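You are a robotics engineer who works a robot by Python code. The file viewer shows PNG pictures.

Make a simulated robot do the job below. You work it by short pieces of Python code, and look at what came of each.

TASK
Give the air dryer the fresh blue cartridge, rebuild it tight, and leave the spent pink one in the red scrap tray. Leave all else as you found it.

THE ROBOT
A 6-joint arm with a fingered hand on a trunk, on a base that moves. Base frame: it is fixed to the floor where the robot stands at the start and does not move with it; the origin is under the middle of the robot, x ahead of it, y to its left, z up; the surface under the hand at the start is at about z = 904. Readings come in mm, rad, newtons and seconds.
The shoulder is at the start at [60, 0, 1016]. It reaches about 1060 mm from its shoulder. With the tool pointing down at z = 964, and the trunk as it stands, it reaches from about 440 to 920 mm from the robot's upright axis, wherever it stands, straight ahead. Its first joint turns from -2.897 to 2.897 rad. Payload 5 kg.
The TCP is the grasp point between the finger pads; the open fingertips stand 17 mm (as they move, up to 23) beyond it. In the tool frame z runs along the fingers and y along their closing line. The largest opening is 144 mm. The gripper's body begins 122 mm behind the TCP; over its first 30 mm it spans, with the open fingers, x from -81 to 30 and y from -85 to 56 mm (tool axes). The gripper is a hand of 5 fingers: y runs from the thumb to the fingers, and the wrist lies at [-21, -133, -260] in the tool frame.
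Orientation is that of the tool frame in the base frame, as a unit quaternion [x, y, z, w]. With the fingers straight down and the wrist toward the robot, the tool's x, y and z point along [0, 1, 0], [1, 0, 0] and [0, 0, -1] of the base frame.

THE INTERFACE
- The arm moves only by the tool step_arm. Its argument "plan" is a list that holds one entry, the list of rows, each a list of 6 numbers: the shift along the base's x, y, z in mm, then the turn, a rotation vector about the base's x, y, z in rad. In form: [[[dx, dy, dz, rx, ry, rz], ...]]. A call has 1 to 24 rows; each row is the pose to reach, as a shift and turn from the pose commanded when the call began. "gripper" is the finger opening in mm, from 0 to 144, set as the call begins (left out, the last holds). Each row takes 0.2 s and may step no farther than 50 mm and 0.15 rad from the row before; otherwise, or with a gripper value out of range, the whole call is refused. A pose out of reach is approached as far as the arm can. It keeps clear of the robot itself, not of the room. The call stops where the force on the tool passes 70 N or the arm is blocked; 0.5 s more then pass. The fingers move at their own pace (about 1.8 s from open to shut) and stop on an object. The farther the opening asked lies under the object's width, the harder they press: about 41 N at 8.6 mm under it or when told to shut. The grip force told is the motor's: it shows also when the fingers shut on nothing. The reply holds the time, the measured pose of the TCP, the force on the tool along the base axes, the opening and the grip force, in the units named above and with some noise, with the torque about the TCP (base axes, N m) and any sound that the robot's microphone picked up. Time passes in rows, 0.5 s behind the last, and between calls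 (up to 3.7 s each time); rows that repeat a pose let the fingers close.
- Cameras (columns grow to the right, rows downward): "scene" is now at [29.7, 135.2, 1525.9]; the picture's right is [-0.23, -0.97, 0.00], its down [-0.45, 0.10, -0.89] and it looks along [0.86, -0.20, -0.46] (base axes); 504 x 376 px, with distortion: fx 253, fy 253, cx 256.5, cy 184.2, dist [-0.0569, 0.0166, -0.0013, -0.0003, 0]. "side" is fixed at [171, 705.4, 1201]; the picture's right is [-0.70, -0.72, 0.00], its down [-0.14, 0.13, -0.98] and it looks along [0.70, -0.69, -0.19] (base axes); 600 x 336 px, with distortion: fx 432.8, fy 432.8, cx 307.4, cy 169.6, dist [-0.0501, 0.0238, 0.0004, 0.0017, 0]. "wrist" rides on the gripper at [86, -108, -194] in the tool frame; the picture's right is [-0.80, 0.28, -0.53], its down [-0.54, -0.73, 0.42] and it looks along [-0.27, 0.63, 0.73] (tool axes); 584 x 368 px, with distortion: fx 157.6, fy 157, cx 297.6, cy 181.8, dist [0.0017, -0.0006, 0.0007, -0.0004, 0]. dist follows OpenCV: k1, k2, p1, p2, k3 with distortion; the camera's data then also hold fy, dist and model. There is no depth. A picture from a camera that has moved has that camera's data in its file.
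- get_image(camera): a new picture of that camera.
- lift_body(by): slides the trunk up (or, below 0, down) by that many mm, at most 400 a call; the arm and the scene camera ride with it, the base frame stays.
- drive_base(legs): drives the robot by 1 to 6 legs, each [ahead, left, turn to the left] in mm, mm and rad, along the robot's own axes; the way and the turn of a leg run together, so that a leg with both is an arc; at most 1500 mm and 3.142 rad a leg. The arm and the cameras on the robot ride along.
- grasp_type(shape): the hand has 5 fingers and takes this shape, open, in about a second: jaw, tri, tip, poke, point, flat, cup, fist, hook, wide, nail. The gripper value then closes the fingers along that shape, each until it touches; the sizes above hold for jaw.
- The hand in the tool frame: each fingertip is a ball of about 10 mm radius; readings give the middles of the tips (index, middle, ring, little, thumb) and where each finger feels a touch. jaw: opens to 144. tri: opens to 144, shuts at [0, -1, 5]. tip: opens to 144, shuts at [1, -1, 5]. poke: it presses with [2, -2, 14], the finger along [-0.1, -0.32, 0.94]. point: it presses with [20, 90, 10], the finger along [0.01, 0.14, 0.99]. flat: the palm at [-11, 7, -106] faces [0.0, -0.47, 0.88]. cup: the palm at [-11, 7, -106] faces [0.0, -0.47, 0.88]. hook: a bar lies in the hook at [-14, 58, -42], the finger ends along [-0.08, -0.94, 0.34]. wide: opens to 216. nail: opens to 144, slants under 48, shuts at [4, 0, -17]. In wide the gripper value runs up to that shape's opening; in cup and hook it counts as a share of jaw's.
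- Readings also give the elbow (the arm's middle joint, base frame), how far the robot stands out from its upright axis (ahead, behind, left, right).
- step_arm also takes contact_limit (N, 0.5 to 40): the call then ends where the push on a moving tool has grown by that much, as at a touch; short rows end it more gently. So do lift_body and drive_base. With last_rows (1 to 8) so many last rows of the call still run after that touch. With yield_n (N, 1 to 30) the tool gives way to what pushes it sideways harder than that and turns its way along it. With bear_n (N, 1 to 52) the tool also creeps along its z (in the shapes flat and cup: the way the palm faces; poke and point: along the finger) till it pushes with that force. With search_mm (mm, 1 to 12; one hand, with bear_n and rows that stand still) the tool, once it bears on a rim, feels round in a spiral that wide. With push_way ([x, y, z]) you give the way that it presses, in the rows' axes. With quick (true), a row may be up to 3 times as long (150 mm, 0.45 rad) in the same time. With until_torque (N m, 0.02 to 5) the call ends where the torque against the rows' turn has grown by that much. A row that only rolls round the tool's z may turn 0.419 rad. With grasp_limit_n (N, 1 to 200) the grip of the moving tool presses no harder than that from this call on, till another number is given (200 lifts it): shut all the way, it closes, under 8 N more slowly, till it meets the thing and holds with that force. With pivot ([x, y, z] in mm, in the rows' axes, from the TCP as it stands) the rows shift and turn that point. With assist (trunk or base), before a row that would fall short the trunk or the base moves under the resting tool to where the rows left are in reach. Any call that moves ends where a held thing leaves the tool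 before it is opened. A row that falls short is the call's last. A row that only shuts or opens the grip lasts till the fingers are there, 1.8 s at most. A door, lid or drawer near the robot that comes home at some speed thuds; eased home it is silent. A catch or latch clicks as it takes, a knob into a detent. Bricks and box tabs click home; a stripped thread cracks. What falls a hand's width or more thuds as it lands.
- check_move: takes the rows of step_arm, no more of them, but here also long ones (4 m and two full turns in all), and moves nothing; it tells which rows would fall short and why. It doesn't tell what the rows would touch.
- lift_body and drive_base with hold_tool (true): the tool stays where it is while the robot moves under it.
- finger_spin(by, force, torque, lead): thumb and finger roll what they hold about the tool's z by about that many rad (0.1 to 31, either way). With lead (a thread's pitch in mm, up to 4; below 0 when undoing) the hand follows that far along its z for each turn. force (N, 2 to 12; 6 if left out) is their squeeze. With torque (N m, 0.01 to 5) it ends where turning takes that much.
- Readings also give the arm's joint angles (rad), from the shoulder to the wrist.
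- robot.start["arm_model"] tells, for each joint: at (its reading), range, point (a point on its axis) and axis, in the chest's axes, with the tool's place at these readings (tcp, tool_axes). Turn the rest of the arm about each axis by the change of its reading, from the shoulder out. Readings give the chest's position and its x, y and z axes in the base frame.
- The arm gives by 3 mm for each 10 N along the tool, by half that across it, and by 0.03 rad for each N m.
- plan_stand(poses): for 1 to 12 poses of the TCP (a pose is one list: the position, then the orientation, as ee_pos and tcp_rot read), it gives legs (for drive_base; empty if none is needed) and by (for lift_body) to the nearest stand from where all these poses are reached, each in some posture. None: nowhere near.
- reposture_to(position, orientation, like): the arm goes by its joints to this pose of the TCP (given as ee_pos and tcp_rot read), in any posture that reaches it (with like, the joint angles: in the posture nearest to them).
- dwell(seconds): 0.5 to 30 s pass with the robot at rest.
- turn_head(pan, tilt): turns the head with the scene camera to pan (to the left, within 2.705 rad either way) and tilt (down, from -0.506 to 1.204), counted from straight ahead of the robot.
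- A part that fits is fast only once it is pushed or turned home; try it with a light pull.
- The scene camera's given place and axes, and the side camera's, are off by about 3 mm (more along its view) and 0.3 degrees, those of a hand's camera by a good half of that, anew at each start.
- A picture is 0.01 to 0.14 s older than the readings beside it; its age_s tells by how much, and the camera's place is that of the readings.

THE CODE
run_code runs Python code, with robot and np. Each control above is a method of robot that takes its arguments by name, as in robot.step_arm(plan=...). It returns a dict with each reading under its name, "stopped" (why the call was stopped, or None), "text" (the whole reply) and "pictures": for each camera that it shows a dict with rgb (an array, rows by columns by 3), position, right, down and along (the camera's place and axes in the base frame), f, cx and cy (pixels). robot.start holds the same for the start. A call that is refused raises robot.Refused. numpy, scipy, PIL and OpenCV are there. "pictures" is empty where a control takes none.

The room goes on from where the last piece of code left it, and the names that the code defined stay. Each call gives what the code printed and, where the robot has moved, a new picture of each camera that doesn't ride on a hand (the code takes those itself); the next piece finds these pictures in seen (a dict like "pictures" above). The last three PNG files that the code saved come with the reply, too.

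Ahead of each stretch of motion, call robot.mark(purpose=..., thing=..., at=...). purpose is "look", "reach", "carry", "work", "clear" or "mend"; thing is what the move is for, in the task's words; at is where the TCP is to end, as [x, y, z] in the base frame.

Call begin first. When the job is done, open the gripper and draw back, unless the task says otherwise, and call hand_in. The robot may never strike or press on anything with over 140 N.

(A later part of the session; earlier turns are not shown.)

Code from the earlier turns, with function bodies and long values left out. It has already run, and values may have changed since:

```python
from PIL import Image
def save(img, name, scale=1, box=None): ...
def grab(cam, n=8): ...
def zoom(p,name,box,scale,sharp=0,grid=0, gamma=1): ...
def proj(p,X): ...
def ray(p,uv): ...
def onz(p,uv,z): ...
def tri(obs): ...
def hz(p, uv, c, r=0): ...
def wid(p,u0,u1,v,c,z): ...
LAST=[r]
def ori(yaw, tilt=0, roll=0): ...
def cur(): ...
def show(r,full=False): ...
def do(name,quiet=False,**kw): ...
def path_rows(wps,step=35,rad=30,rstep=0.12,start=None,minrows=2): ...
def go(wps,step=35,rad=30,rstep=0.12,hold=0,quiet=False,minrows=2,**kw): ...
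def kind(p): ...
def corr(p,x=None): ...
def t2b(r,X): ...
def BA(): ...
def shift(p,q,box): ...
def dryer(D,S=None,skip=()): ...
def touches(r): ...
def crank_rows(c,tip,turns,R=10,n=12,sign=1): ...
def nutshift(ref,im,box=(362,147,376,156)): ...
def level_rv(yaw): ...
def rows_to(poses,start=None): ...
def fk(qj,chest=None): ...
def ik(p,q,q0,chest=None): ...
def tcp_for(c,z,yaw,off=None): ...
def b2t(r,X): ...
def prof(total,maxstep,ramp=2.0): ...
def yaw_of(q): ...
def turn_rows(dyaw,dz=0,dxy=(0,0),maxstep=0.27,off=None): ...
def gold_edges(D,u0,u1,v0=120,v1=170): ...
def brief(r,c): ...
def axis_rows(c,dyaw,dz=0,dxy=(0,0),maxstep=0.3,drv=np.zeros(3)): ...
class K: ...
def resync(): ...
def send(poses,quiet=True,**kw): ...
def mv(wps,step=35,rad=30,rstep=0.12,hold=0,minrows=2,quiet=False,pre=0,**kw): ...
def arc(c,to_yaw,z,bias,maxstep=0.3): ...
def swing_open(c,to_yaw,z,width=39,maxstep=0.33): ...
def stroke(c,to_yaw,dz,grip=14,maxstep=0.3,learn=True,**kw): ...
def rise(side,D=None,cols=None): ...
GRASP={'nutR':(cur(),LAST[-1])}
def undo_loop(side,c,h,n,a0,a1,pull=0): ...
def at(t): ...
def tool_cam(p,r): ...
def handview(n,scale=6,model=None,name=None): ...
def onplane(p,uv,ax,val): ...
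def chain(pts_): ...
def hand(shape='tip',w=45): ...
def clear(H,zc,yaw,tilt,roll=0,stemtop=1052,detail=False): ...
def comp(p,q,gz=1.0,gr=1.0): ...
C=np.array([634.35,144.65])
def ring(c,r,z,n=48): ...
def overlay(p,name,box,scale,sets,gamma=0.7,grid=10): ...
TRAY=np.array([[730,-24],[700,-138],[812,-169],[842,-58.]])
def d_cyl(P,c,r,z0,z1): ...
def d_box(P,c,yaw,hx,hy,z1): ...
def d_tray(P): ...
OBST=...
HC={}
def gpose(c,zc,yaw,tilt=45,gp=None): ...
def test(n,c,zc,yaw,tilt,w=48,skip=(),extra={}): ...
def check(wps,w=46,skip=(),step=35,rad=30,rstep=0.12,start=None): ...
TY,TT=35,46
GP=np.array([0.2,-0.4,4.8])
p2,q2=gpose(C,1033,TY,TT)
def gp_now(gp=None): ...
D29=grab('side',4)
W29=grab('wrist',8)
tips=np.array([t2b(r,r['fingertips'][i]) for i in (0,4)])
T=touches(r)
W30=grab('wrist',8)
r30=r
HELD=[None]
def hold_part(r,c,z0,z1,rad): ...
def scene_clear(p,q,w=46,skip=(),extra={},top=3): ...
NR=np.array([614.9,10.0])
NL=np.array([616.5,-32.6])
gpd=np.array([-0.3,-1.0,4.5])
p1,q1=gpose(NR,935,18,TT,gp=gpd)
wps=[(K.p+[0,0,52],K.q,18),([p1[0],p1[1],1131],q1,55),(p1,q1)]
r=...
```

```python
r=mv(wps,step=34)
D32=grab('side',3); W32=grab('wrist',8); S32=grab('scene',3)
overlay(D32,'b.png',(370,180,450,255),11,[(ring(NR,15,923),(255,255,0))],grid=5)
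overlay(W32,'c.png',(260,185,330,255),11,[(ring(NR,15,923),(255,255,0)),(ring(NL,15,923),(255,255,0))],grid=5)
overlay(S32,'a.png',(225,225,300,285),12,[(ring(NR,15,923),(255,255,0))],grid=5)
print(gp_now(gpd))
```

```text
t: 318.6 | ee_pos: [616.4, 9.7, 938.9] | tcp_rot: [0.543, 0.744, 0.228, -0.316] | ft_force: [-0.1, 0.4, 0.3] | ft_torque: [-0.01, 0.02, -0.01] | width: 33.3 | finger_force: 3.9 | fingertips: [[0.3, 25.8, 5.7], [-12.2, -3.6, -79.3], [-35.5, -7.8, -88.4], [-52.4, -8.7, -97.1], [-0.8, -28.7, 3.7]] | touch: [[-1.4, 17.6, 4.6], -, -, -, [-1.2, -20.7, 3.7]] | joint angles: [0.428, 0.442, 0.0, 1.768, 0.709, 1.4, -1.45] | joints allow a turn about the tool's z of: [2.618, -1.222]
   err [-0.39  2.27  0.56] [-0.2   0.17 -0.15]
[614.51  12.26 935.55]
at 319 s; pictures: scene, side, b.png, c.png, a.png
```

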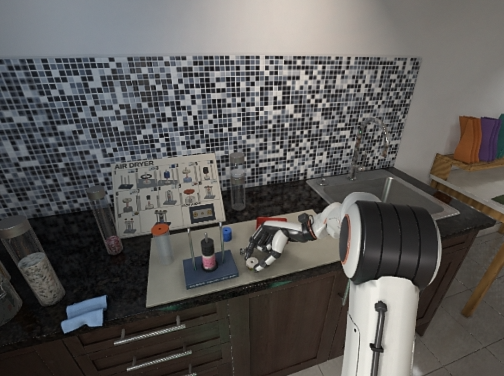

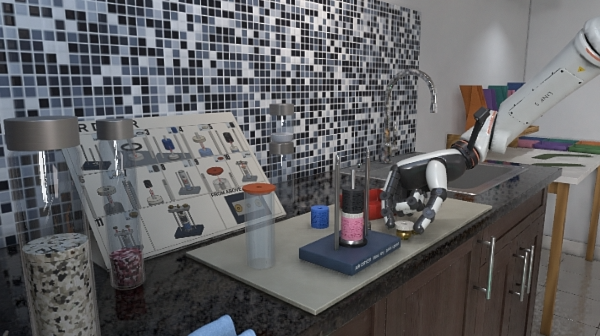

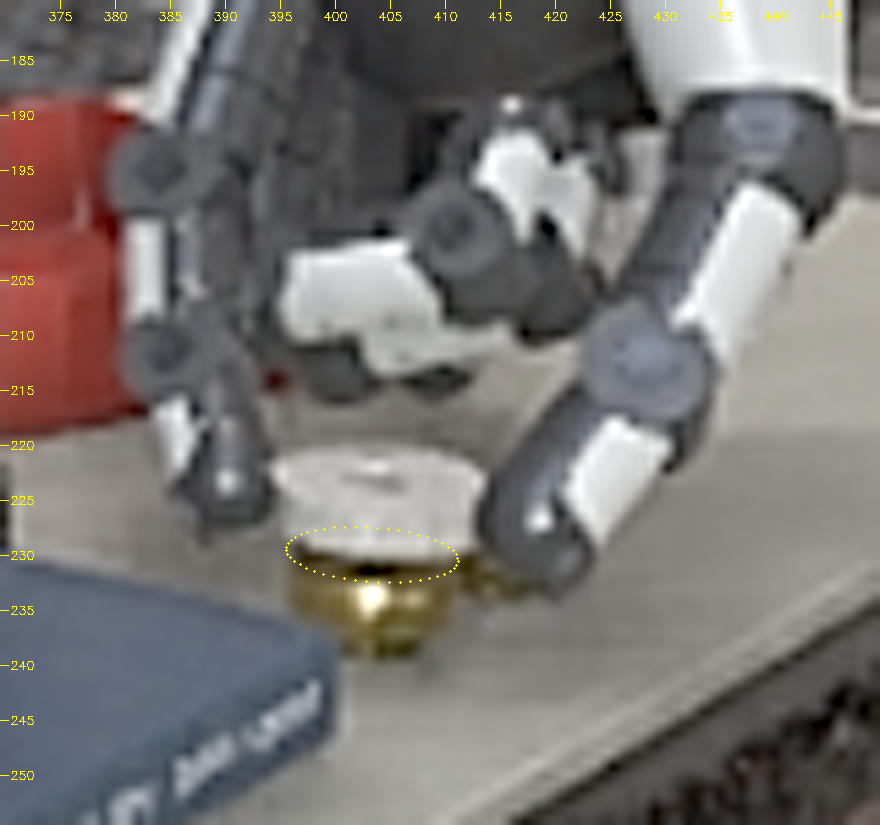

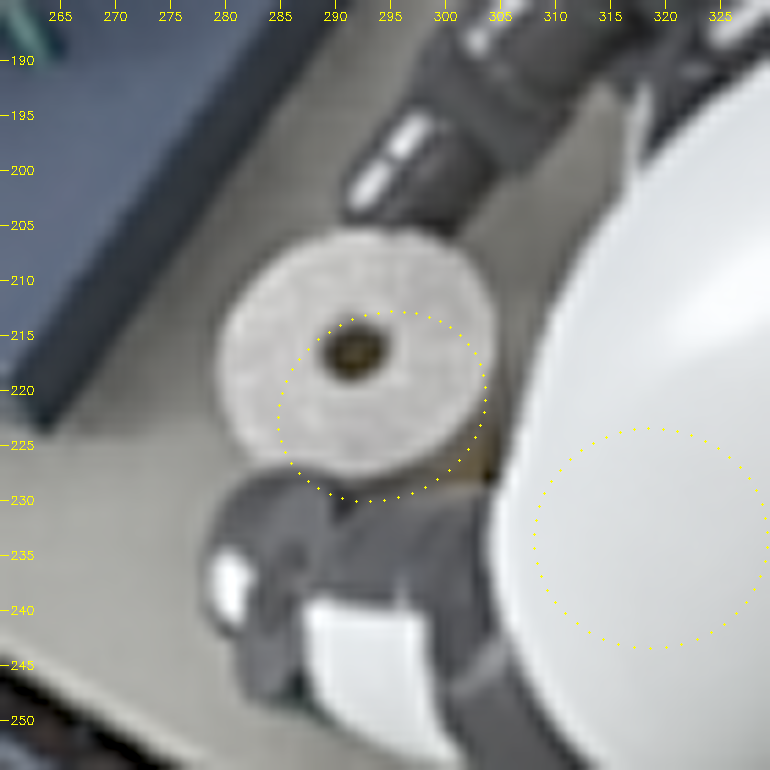

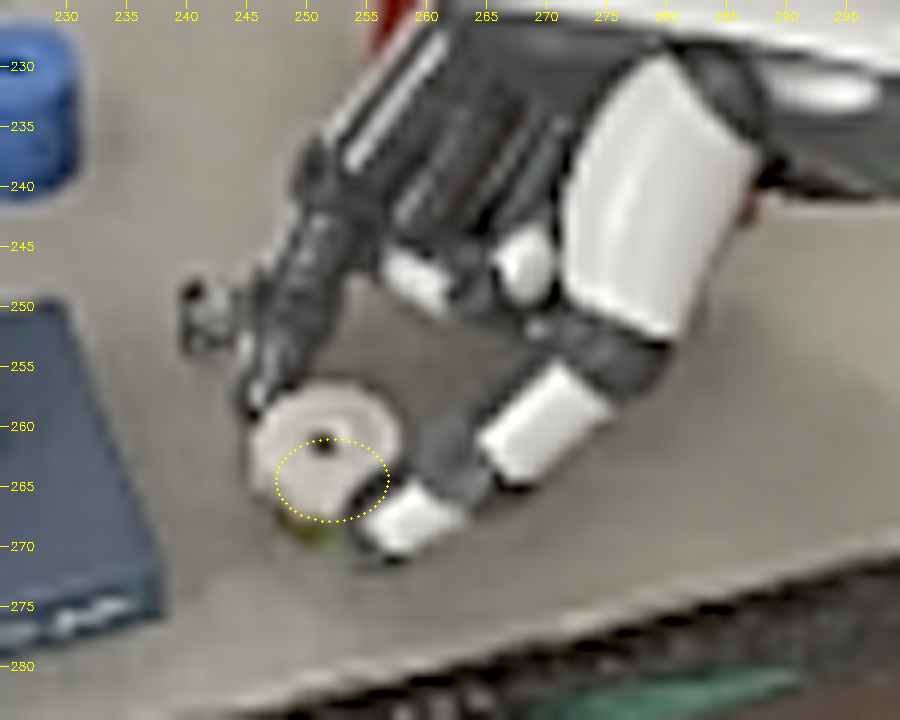

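```python
r=send([(K.p+[0.3*min(1,d/5),-1.8*min(1,d/5),-d],K.q) for d in (2.5,5,7,9,11,12.5)],contact_limit=1.8,quiet=False)
print(gp_now(gpd)); GRASP['disc2']=(cur(),LAST[-1])
D33=grab('side',3); W33=grab('wrist',6)
overlay(D33,'b.png',(370,180,450,255),11,[],grid=5)
```

```text
t: 320.3 | ee_pos: [616.6, 7.7, 930.7] | tcp_rot: [0.543, 0.744, 0.228, -0.316] | ft_force: [-0.7, 0.0, 1.1] | ft_torque: [-0.01, -0.04, -0.02] | width: 33.1 | finger_force: 4.6 | fingertips: [[0.3, 25.8, 5.7], [-12.2, -3.8, -78.3], [-35.5, -7.8, -88.4], [-52.4, -8.7, -97.1], [0.7, -29.3, 3.8]] | touch: [[-0.5, 17.9, 4.6], -, -, -, [-0.1, -20.2, 3.9]] | joint angles: [0.431, 0.459, 0.0, 1.766, 0.716, 1.395, -1.466] | joints allow a turn about the tool's z of: [2.618, -1.222] | stopped in row 6: the force on the tool changed by as much as was asked; the commanded pose now lies on the row's line, as far along as the tool got
[614.71  10.26 927.35]
at 320 s; pictures: scene, side, b.png
```

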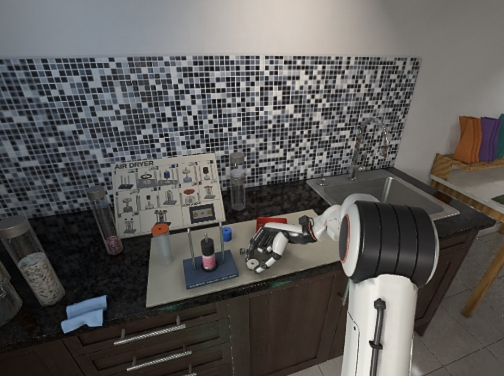

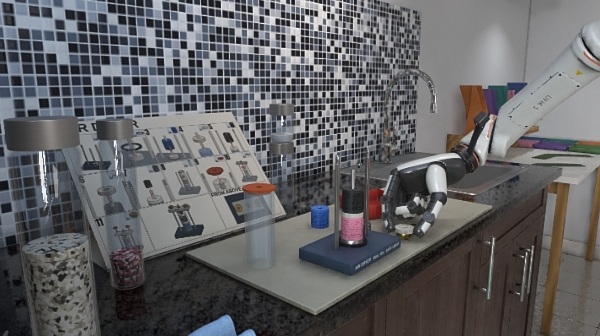

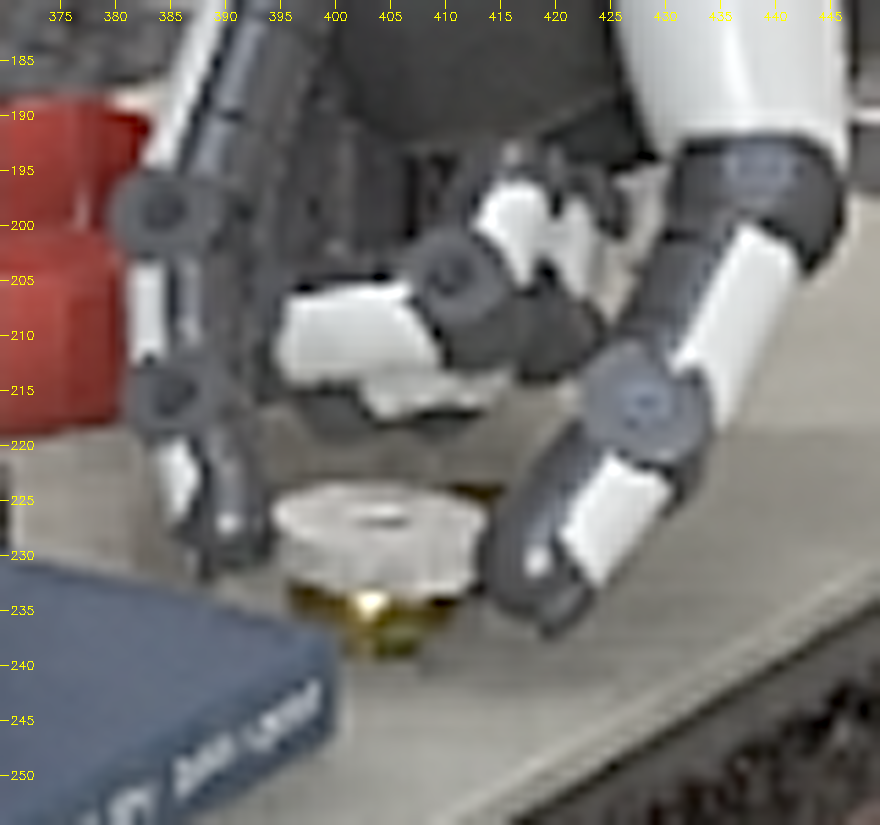

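```python
def release(thing,w=47,up=22):
    HELD[0]=None
    robot.mark(purpose="clear", thing=thing, at=(K.p+[0,0,up]).tolist())
    return mv([(K.p+[0,0,up],K.q)],pre=1,step=12,gripper=w,quiet=True)
def reach_dryer(thing,zc,ztop,skip=(),w=47):
    p1,q1=gpose(C,ztop+16,TY,TT); pz=gpose(C,1128,TY,TT)[0]
    robot.mark(purpose="reach", thing=thing, at=gpose(C,zc,TY,TT)[0].tolist())
    wps=[([K.p[0],K.p[1],pz[2]],K.q,min(55,0.5*np.linalg.norm(K.p[:2]-pz[:2]))),(pz,q1,18),(p1,q1)]
    if check(wps,46,skip=skip,step=32)<8: return None
    r=mv(wps,step=32,quiet=True,gripper=w); print(r['stopped'],gp_now())
    r=mv([comp(*gpose(C,zc,TY,TT),0.8,0.5)],step=8,contact_limit=3,quiet=True)
    print(r['stopped'],gp_now(),r['ft_force'],r.get('touch'))
    return r
release("upper felt disc")
r=reach_dryer("dark cartridge",1017,1027,skip=('NR','mat'))
D34=grab('side',3); W34=grab('wrist',6)
overlay(D34,'a.png',(315,140,430,255),8,[],grid=5)
overlay(W34,'c.png',(250,170,330,250),11,[(ring(C,18,1027.5),(255,255,0)),(ring(C,3,1061,12),(255,0,0))],grid=5)
```

```text
rows 15 worst [((11.8, 'rodR', 'thumb'), 13), ((11.8, 'rodR', 'thumb'), 14), ((12.5, 'rodR', 'thumb'), 12)] min q6 1.4234751007181512 min q4 1.3263043116140447 max dq 0.06180345021516187
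None [ 633.9   144.92 1043.02]
None [ 635.2   143.22 1015.62] [-0.8, -0.3, -0.4] None
at 328 s; pictures: scene, side, a.png, c.png
```

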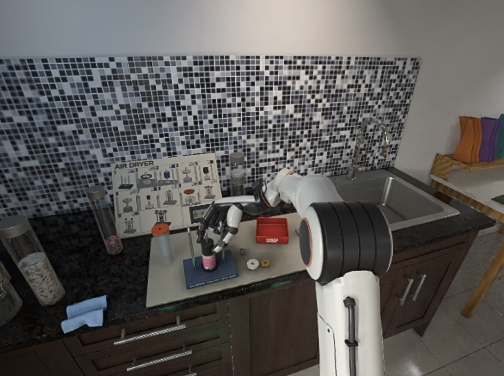

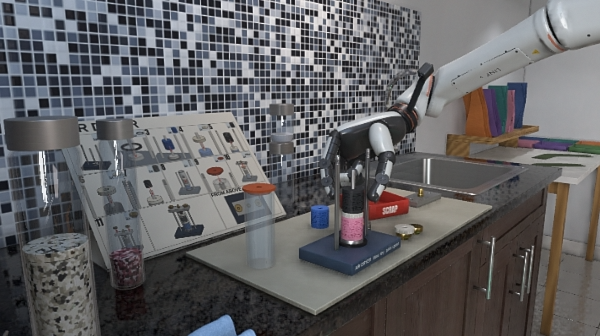

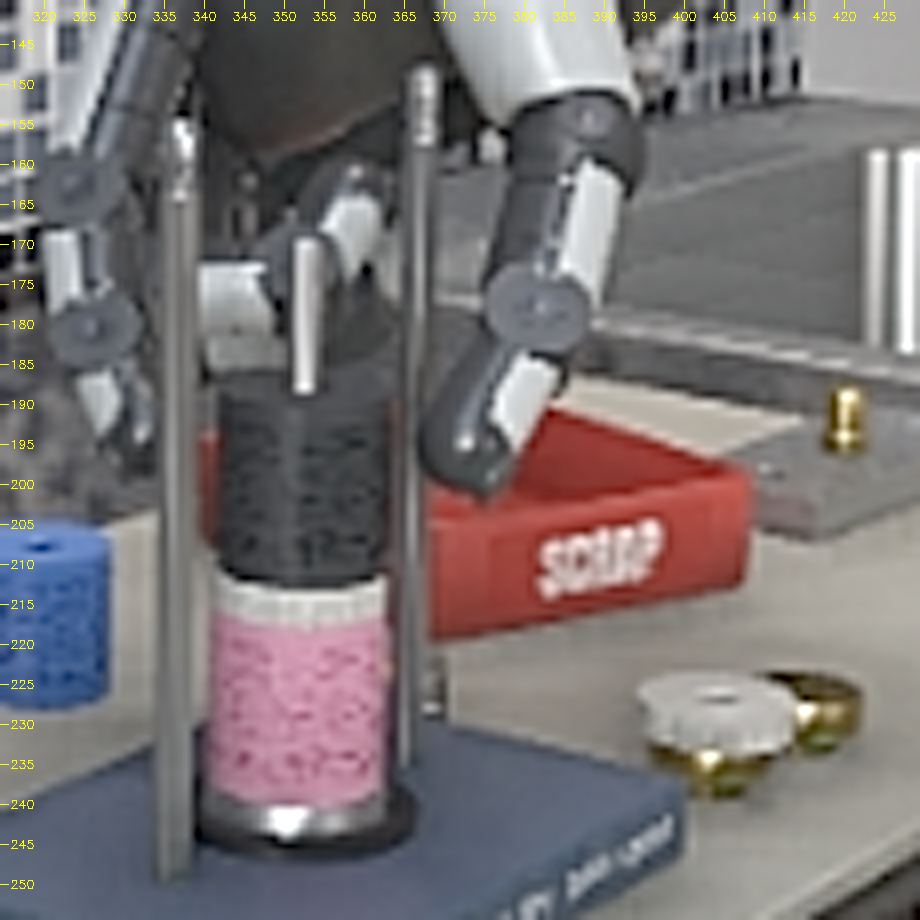

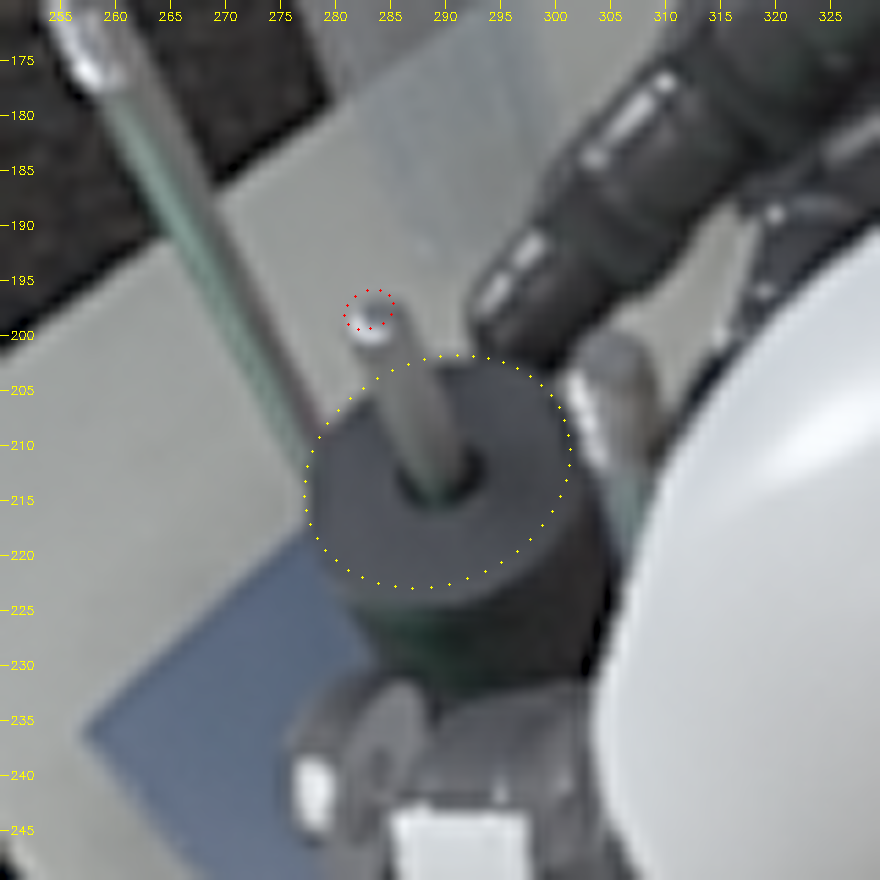

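```python
DARK=np.array([632.,-205])
r=send([(K.p,K.q)],gripper=0,grasp_limit_n=10,quiet=False); T=touches(r); print(T)
GRASP['dark_up']=(K.p.copy(),K.q,cur()); W35=grab('wrist',8); r35=r
if T and T[0] is not None and T[4] is not None and 26<r['width']<40:
    hold_part(r,C,987.5,1027.5,18); gpk=b2t(r,np.r_[C,987.5]); print(gpk)
    robot.mark(purpose="carry", thing="dark cartridge to the mat", at=gpose(DARK,908,5,TT,gp=gpk)[0].tolist())
    r=send([(K.p+[0,0,d],K.q) for d in (3,8,13,18)],contact_limit=5); print(r['stopped'],r['ft_force'])
    if not r['stopped']:
        p1,q1=gpose(DARK,917,5,TT,gp=gpk); zt=K.p[2]+112
        wps=[([K.p[0],K.p[1],zt],K.q,18),([p1[0],p1[1],zt-10],q1,70),(p1,q1)]
        rows=path_rows(wps,30,start=(K.p,K.q)); print(len(rows))
        if check(wps,38,skip=('stem','mat'),step=30)>6:
            r=mv(wps,step=30)
            W36=grab('wrist',8); print(gp_now(gpk))
            a=overlay(W35,'c.png',(260,185,320,245),11,[],grid=5); b=overlay(W36,'c.png',(260,185,320,245),11,[],grid=5)
            Image.fromarray(np.hstack([a,b])).save('c.png')
```

```text
t: 328.8 | ee_pos: [637.6, 140.5, 1018.9] | tcp_rot: [0.424, 0.817, 0.181, -0.348] | ft_force: [-1.0, 0.3, -0.5] | mean force: [0.06, -0.17, 0.18] | ft_torque: [0.01, 0.04, 0.01] | width: 36.4 | finger_force: 9.9 | fingertips: [[2.0, 25.4, 4.7], [-12.2, -5.1, -69.7], [-34.9, -9.3, -81.1], [-51.2, -11.7, -90.0], [-0.4, -28.6, 4.4]] | touch: [[1.0, 18.7, 4.0], -, -, -, [0.1, -19.5, 4.4]] | joint angles: [0.173, 0.483, 0.0, 1.491, 0.56, 1.59, -1.332] | joints allow a turn about the tool's z of: [2.094, -1.222]
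[array([ 650.84,  154.19, 1016.86]), None, None, None, array([ 619.79,  131.93, 1015.91])]
[-19.    -0.29  25.55]
None [-0.3, 0.2, -0.6]
24
rows 24 worst [((9.4, 'rodR', 'thumb'), 0), ((9.7, 'rodR', 'thumb'), 1), ((15.8, 'rodR', 'thumb'), 2)] min q6 1.5754194227605023 min q4 1.1930586534783225 max dq 0.05575678552454022
t: 335.8 | ee_pos: [632.3, -210.5, 946.5] | tcp_rot: [0.622, 0.679, 0.265, -0.289] | ft_force: [0.6, 0.1, 0.9] | ft_torque: [-0.04, 0.03, -0.02] | width: 36.0 | finger_force: 10.3 | fingertips: [[0.3, 25.7, 5.0], [-12.0, -3.8, -83.4], [-35.3, -6.5, -92.9], [-53.6, -7.7, -100.7], [0.6, -27.9, 4.4]] | touch: [[-0.8, 18.1, 4.7], -, -, -, [-0.1, -18.8, 3.6]] | joint angles: [0.747, 0.642, 0.0, 1.426, 0.567, 1.576, -1.431] | joints allow a turn about the tool's z of: [2.269, -1.047]
   err [-0.44 -0.37 -1.91] [ 0.13 -0.01  0.01]
[ 631.56 -205.3   915.1 ]
at 336 s; pictures: scene, side, c.png
```

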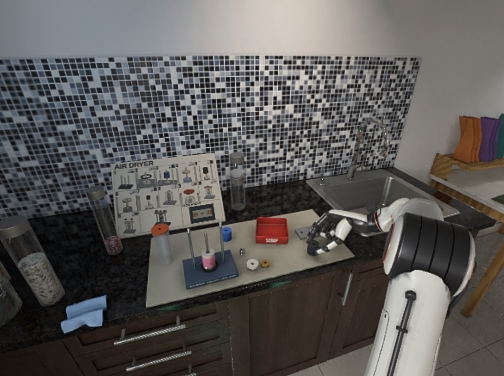

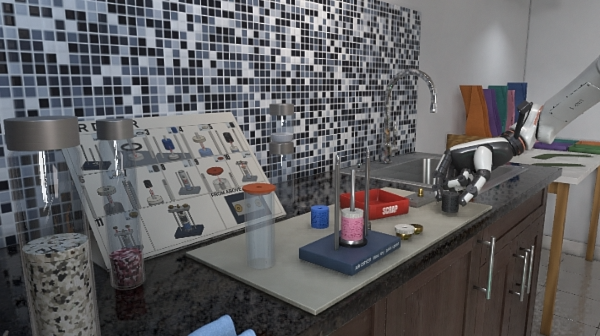

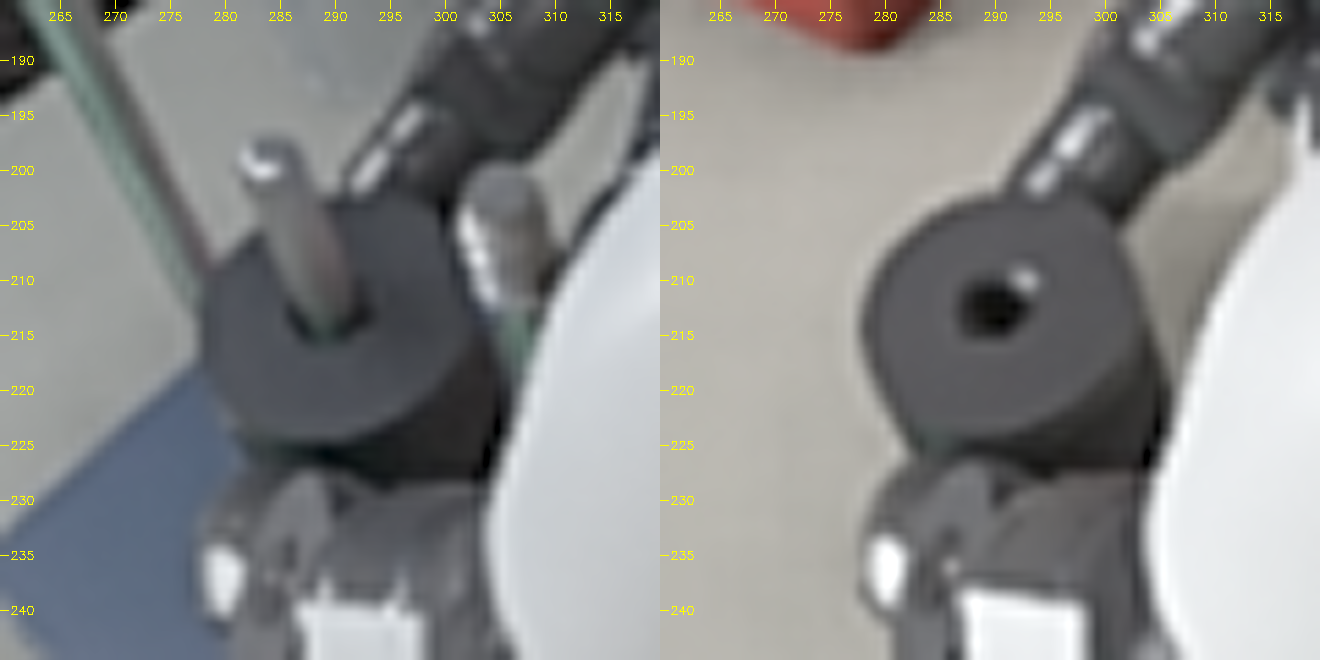

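```python
r=send([(K.p+[0,0,-d],K.q) for d in (2.5,5,7,9,11,12.5)],contact_limit=2); print(r['stopped'],gp_now(gpk),r['ft_force'])
GRASP['dark']=(cur(),LAST[-1])
if r['stopped']:
    release("dark cartridge")
    OBST['dark']=lambda P:d_cyl(P,DARK,19,900,948)
    r=reach_dryer("lower felt disc",984.8,987.5,skip=('dark','mat'))
    D37=grab('side',3); W37=grab('wrist',6); r37=r
    tips=np.array([t2b(r,r['fingertips'][i]) for i in (0,4)])
    overlay(D37,'a.png',(315,140,395,255),10,[(tips,(255,0,0)),(ring(C,18.5,986.5),(255,255,0))],grid=5)
    overlay(W37,'c.png',(250,165,330,245),11,[(ring(C,18.5,987.5),(255,255,0)),(ring(C,3,1061,12),(255,0,0))],grid=5)
```

```text
stopped in row 6: the force on the tool changed by as much as was asked; the commanded pose now lies on the row's line, as far along as the tool got [ 632.73 -205.62  907.79] [0.1, 0.0, 1.6]
rows 23 worst [((11.8, 'rodR', 'thumb'), 19), ((11.8, 'rodR', 'thumb'), 20), ((11.8, 'rodR', 'thumb'), 21)] min q6 1.567028342657394 min q4 1.1969583635028027 max dq 0.05608476687071673
None [ 633.51  144.3  1003.8 ]
None [634.91 144.4  985.7 ] [-0.3, -0.9, 0.0] None
at 347 s; pictures: scene, side, a.png, c.png
```

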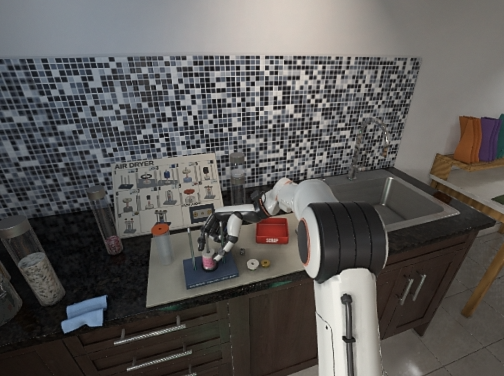

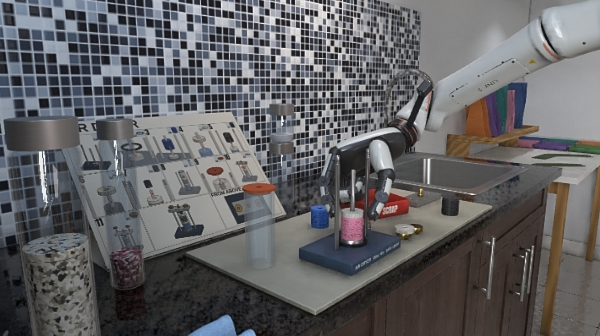

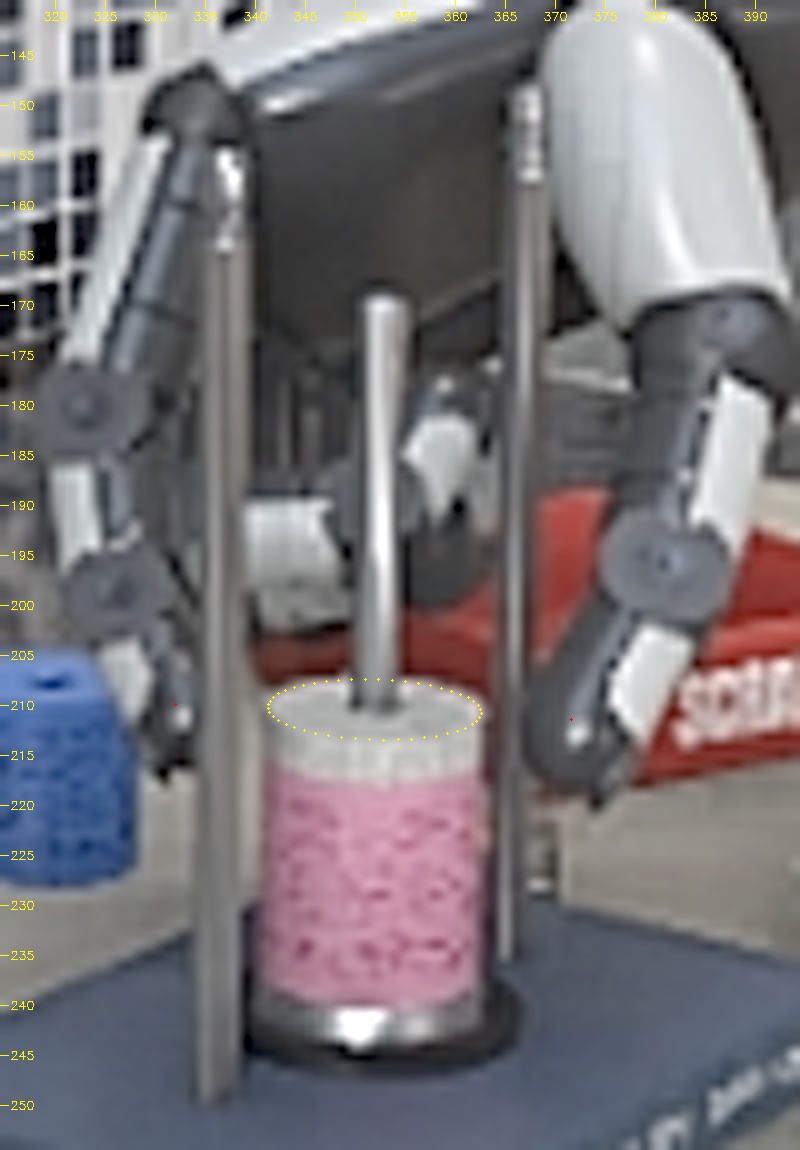

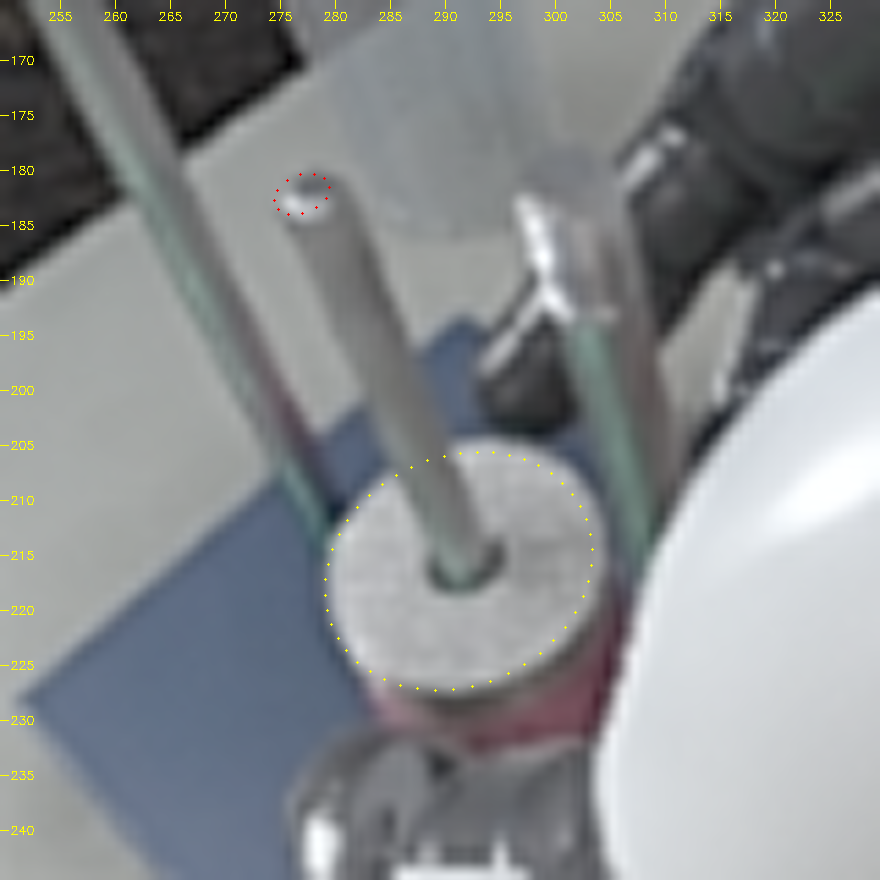

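```python
r=send([(K.p,K.q)],gripper=0,grasp_limit_n=8,quiet=False); T=touches(r); print(T)
GRASP['disc1_up']=(K.p.copy(),K.q,cur()); W38=grab('wrist',8); r38=r
if T and T[0] is not None and T[4] is not None and 26<r['width']<40:
    hold_part(r,C,979.5,987.5,19); gpk=b2t(r,np.r_[C,979.5]); print(gpk)
    robot.mark(purpose="carry", thing="lower felt disc onto the other loose nut", at=gpose(NL,923,10,TT,gp=gpk)[0].tolist())
    r=send([(K.p+[0,0,d],K.q) for d in (3,8,13,18)],contact_limit=4); print(r['stopped'],r['ft_force'])
    D39=grab('side',3); W39=grab('wrist',8)
    overlay(D39,'a.png',(315,160,395,255),10,[],grid=5)
    a=overlay(W38,'c.png',(260,185,320,245),11,[],grid=5); b=overlay(W39,'c.png',(260,185,320,245),11,[],grid=5)
    Image.fromarray(np.hstack([a,b])).save('c.png')
```

```text
t: 348.2 | ee_pos: [637.3, 141.7, 988.9] | tcp_rot: [0.425, 0.817, 0.179, -0.346] | ft_force: [1.1, 0.2, 0.0] | mean force: [0.27, -0.18, 0.24] | ft_torque: [0.03, -0.02, 0.04] | width: 38.3 | finger_force: 8.1 | fingertips: [[0.6, 27.6, 5.2], [-11.8, -4.9, -75.2], [-35.5, -9.8, -85.9], [-51.0, -11.4, -94.4], [0.2, -28.2, 3.6]] | touch: [[-1.1, 19.0, 4.1], -, -, -, [0.2, -18.8, 2.9]] | joint angles: [0.171, 0.51, 0.0, 1.531, 0.59, 1.541, -1.367] | joints allow a turn about the tool's z of: [2.269, -1.222]
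[array([651.59, 154.4 , 985.22]), None, None, None, array([620.64, 132.71, 987.05])]
[-3.88 -0.7   9.5 ]
None [-1.1, -0.3, -0.3]
at 349 s; pictures: scene, side, a.png, c.png
```

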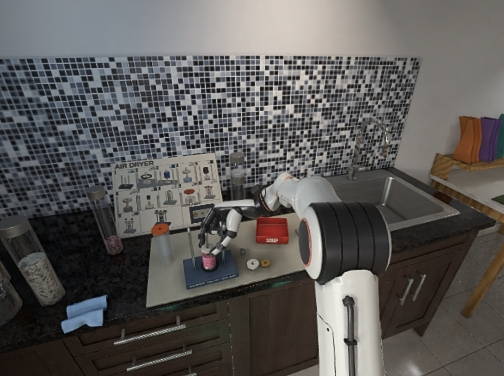

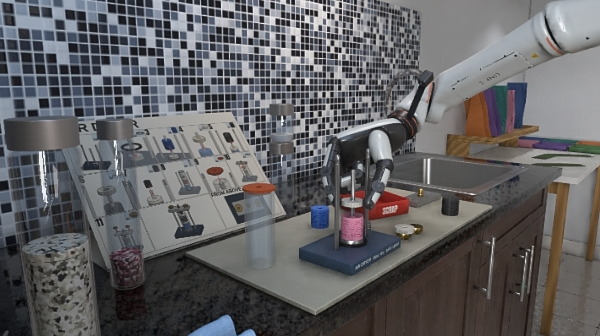

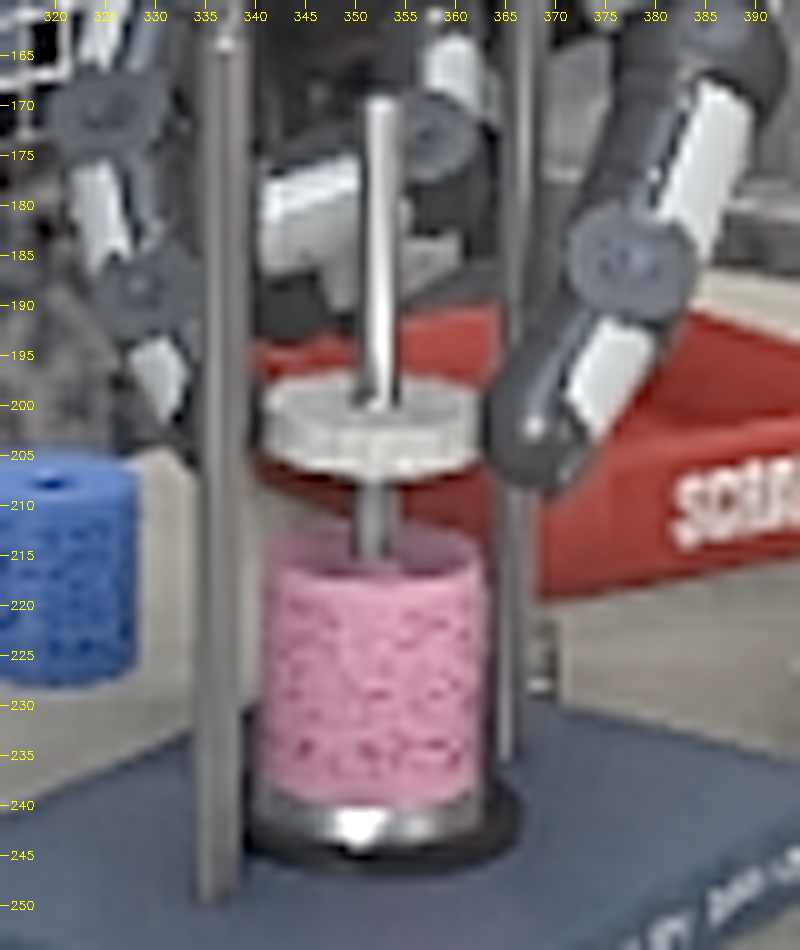

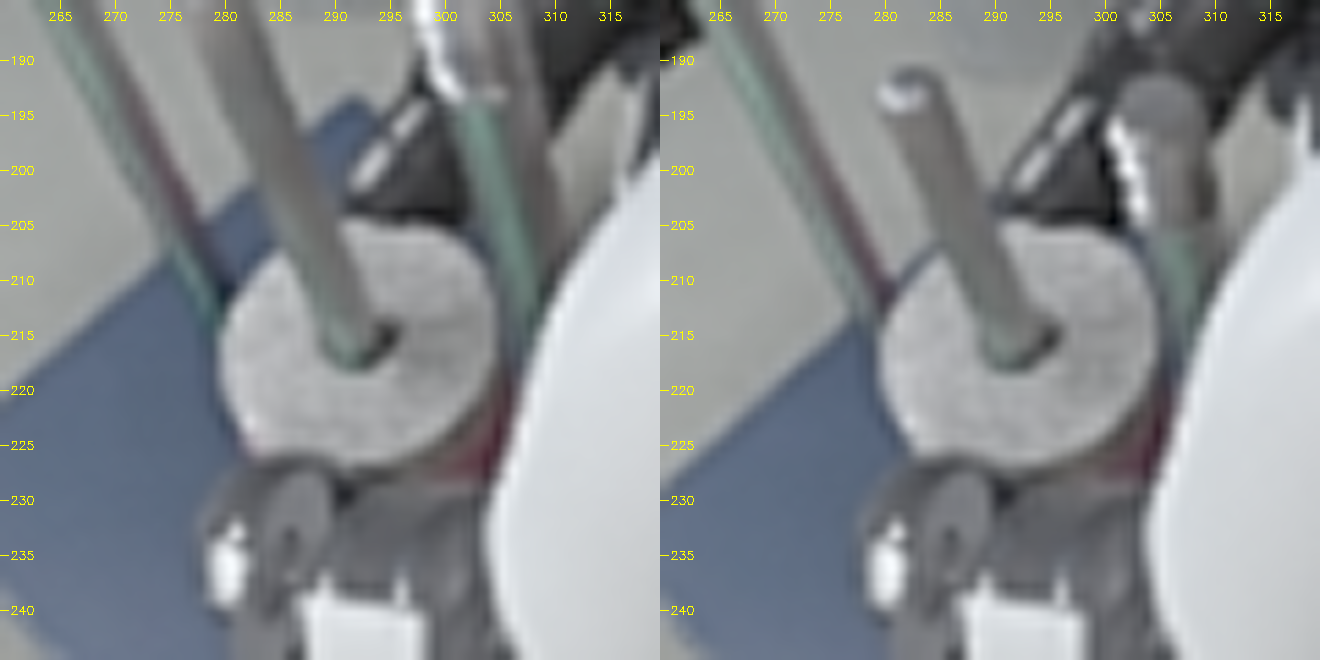

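```python
gpk=gpk+[0,1.0,0]
ty=K.q.apply([0,1,0])
p1,q1=gpose(NL,930,10,TT,gp=gpk); zt=1132
wps=[(np.r_[K.p[:2]-0.8*ty[:2],1075],K.q,10),(np.r_[K.p[:2],zt],K.q,18),([p1[0],p1[1],zt],q1,55),(p1,q1)]
c=check(wps,38,skip=('stem','NL'),step=26)
if c>3:
    r=mv(wps,step=26); print(gp_now(gpk))
    W40=grab('wrist',8); D40=grab('side',3)
    overlay(W40,'c.png',(260,185,330,255),11,[(ring(NL,15,923),(255,255,0))],grid=5)
    overlay(D40,'b.png',(380,180,460,255),11,[(ring(NL,15,922.5),(255,255,0))],grid=5)
    e=gp_now(gpk)[:2]-NL
    r=send([(K.p+[*(-e*min(1,d/5)*0.8),-d],K.q) for d in (2.5,5,7,9,11,12.5)],contact_limit=1.8); print(r['stopped'],gp_now(gpk),r['ft_force'])
    GRASP['disc1']=(cur(),LAST[-1])
```

```text
rows 21 worst [((4.4, 'NR', 'part'), 20), ((6.0, 'NR', 'part'), 19), ((8.8, 'rodR', 'thumb'), 0)] min q6 1.3445265345370603 min q4 1.3194469641311104 max dq 0.049440895211732394
t: 353.8 | ee_pos: [615.2, -37.7, 938.8] | tcp_rot: [0.59, 0.705, 0.252, -0.301] | ft_force: [0.4, 0.3, -0.2] | ft_torque: [0.06, -0.01, 0.0] | width: 37.8 | finger_force: 7.6 | fingertips: [[0.0, 27.3, 5.1], [-12.5, -3.4, -82.3], [-35.3, -6.6, -93.1], [-52.0, -7.5, -98.6], [0.2, -28.2, 3.6]] | touch: [[-1.1, 19.8, 2.6], -, -, -, [-0.7, -19.1, 2.9]] | joint angles: [0.515, 0.417, 0.0, 1.81, 0.761, 1.353, -1.435] | joints allow a turn about the tool's z of: [2.618, -1.222]
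   err [-1.73 -0.98 -0.59] [0.24 0.04 0.15]
[614.76 -33.54 929.43]
stopped in row 6: the force on the tool changed by as much as was asked; the commanded pose now lies on the row's line, as far along as the tool got [618.17 -32.15 920.62] [-0.5, -0.7, 0.9]
at 356 s; pictures: scene, side, c.png, b.png
```

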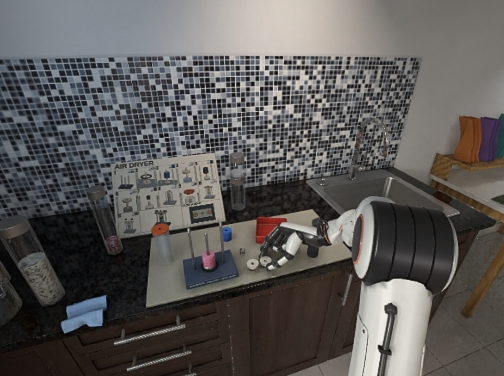

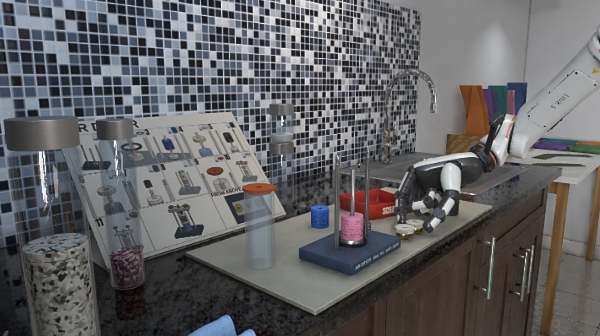

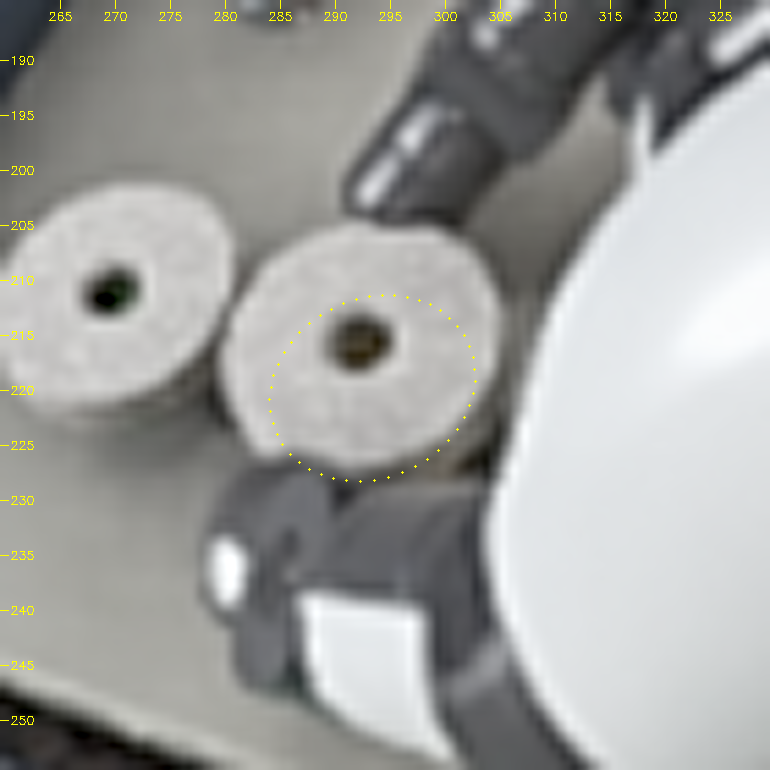

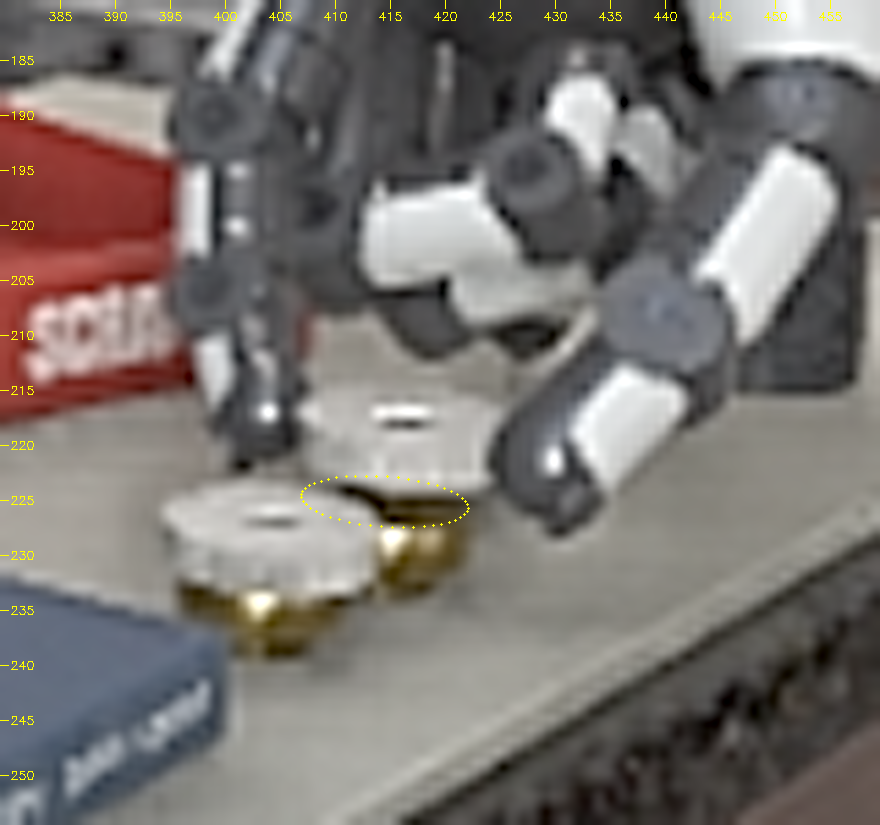

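```python
release("lower felt disc")
r=reach_dryer("spent pink cartridge",971.5,979.5,skip=('NL','mat'))
D41=grab('side',3); W41=grab('wrist',6)
overlay(D41,'a.png',(315,140,430,255),8,[],grid=5)
overlay(W41,'c.png',(250,160,330,240),11,[(ring(C,18,979.5),(255,255,0)),(ring(C,3,1061,12),(255,0,0))],grid=5)
tc=TRAY.mean(0); ex_=(TRAY[3]-TRAY[0]); ex_/=np.linalg.norm(ex_); ey_=(TRAY[0]-TRAY[1]); ey_/=np.linalg.norm(ey_)
res=[]
for a in range(-20,21,5):
    for b in range(-30,31,5):
        for y in range(-40,25,8):
            c=tc+a*ex_+b*ey_; p,q=gpose(c,943,y,TT)
            res.append((scene_clear(p,q,46,skip=('mat',),top=1)[0],a,b,y,c))
res.sort(key=lambda x:-x[0][0])
for x in res[:10]: print(x,ik(*gpose(x[4],943,x[3],TT),LAST[-1]['joint angles'])[0])
```

```text
rows 18 worst [((11.8, 'rodR', 'thumb'), 14), ((11.8, 'rodR', 'thumb'), 15), ((11.8, 'rodR', 'thumb'), 16)] min q6 1.3687096262680938 min q4 1.3291347883175468 max dq 0.059596126557063034
None [633.53 145.42 994.1 ]
None [633.24 143.71 972.19] [-0.1, -0.1, 0.4] None
((6.3, 'tray', 'thumb'), 5, -15, -40, array([ 771.97, -113.21])) [ 0.37  0.37  0.    1.86  1.53  0.41 -0.95]
((6.3, 'tray', 'thumb'), 5, -10, -40, array([ 773.24, -108.37])) [ 0.36  0.37  0.    1.86  1.54  0.41 -0.95]
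((6.3, 'tray', 'thumb'), 5, -5, -40, array([ 774.51, -103.54])) [ 0.35  0.37  0.    1.86  1.55  0.4  -0.96]
((4.9, 'tray', 'index'), 5, -5, -32, array([ 774.51, -103.54])) [ 0.4   0.43  0.    1.78  1.34  0.57 -0.94]
((4.9, 'tray', 'index'), 5, 0, -32, array([775.78, -98.7 ])) [ 0.39  0.42  0.    1.78  1.34  0.56 -0.93]
((4.8, 'tray', 'index'), 5, -20, -32, array([ 770.69, -118.04])) [ 0.43  0.43  0.    1.77  1.31  0.6  -0.94]
((4.8, 'tray', 'index'), 5, -15, -32, array([ 771.97, -113.21])) [ 0.42  0.43  0.    1.77  1.32  0.59 -0.94]
((4.8, 'tray', 'index'), 5, -10, -32, array([ 773.24, -108.37])) [ 0.41  0.43  0.    1.77  1.33  0.58 -0.94]
((4.7, 'tray', 'thumb'), 0, -25, -16, array([ 764.64, -121.43])) [ 0.5   0.57  0.    1.56  1.    0.95 -1.02]
((4.7, 'tray', 'thumb'), 0, -20, -16, array([ 765.91, -116.59])) [ 0.49  0.57  0.    1.56  1.    0.94 -1.02]
at 364 s; pictures: scene, side, a.png, c.png
```

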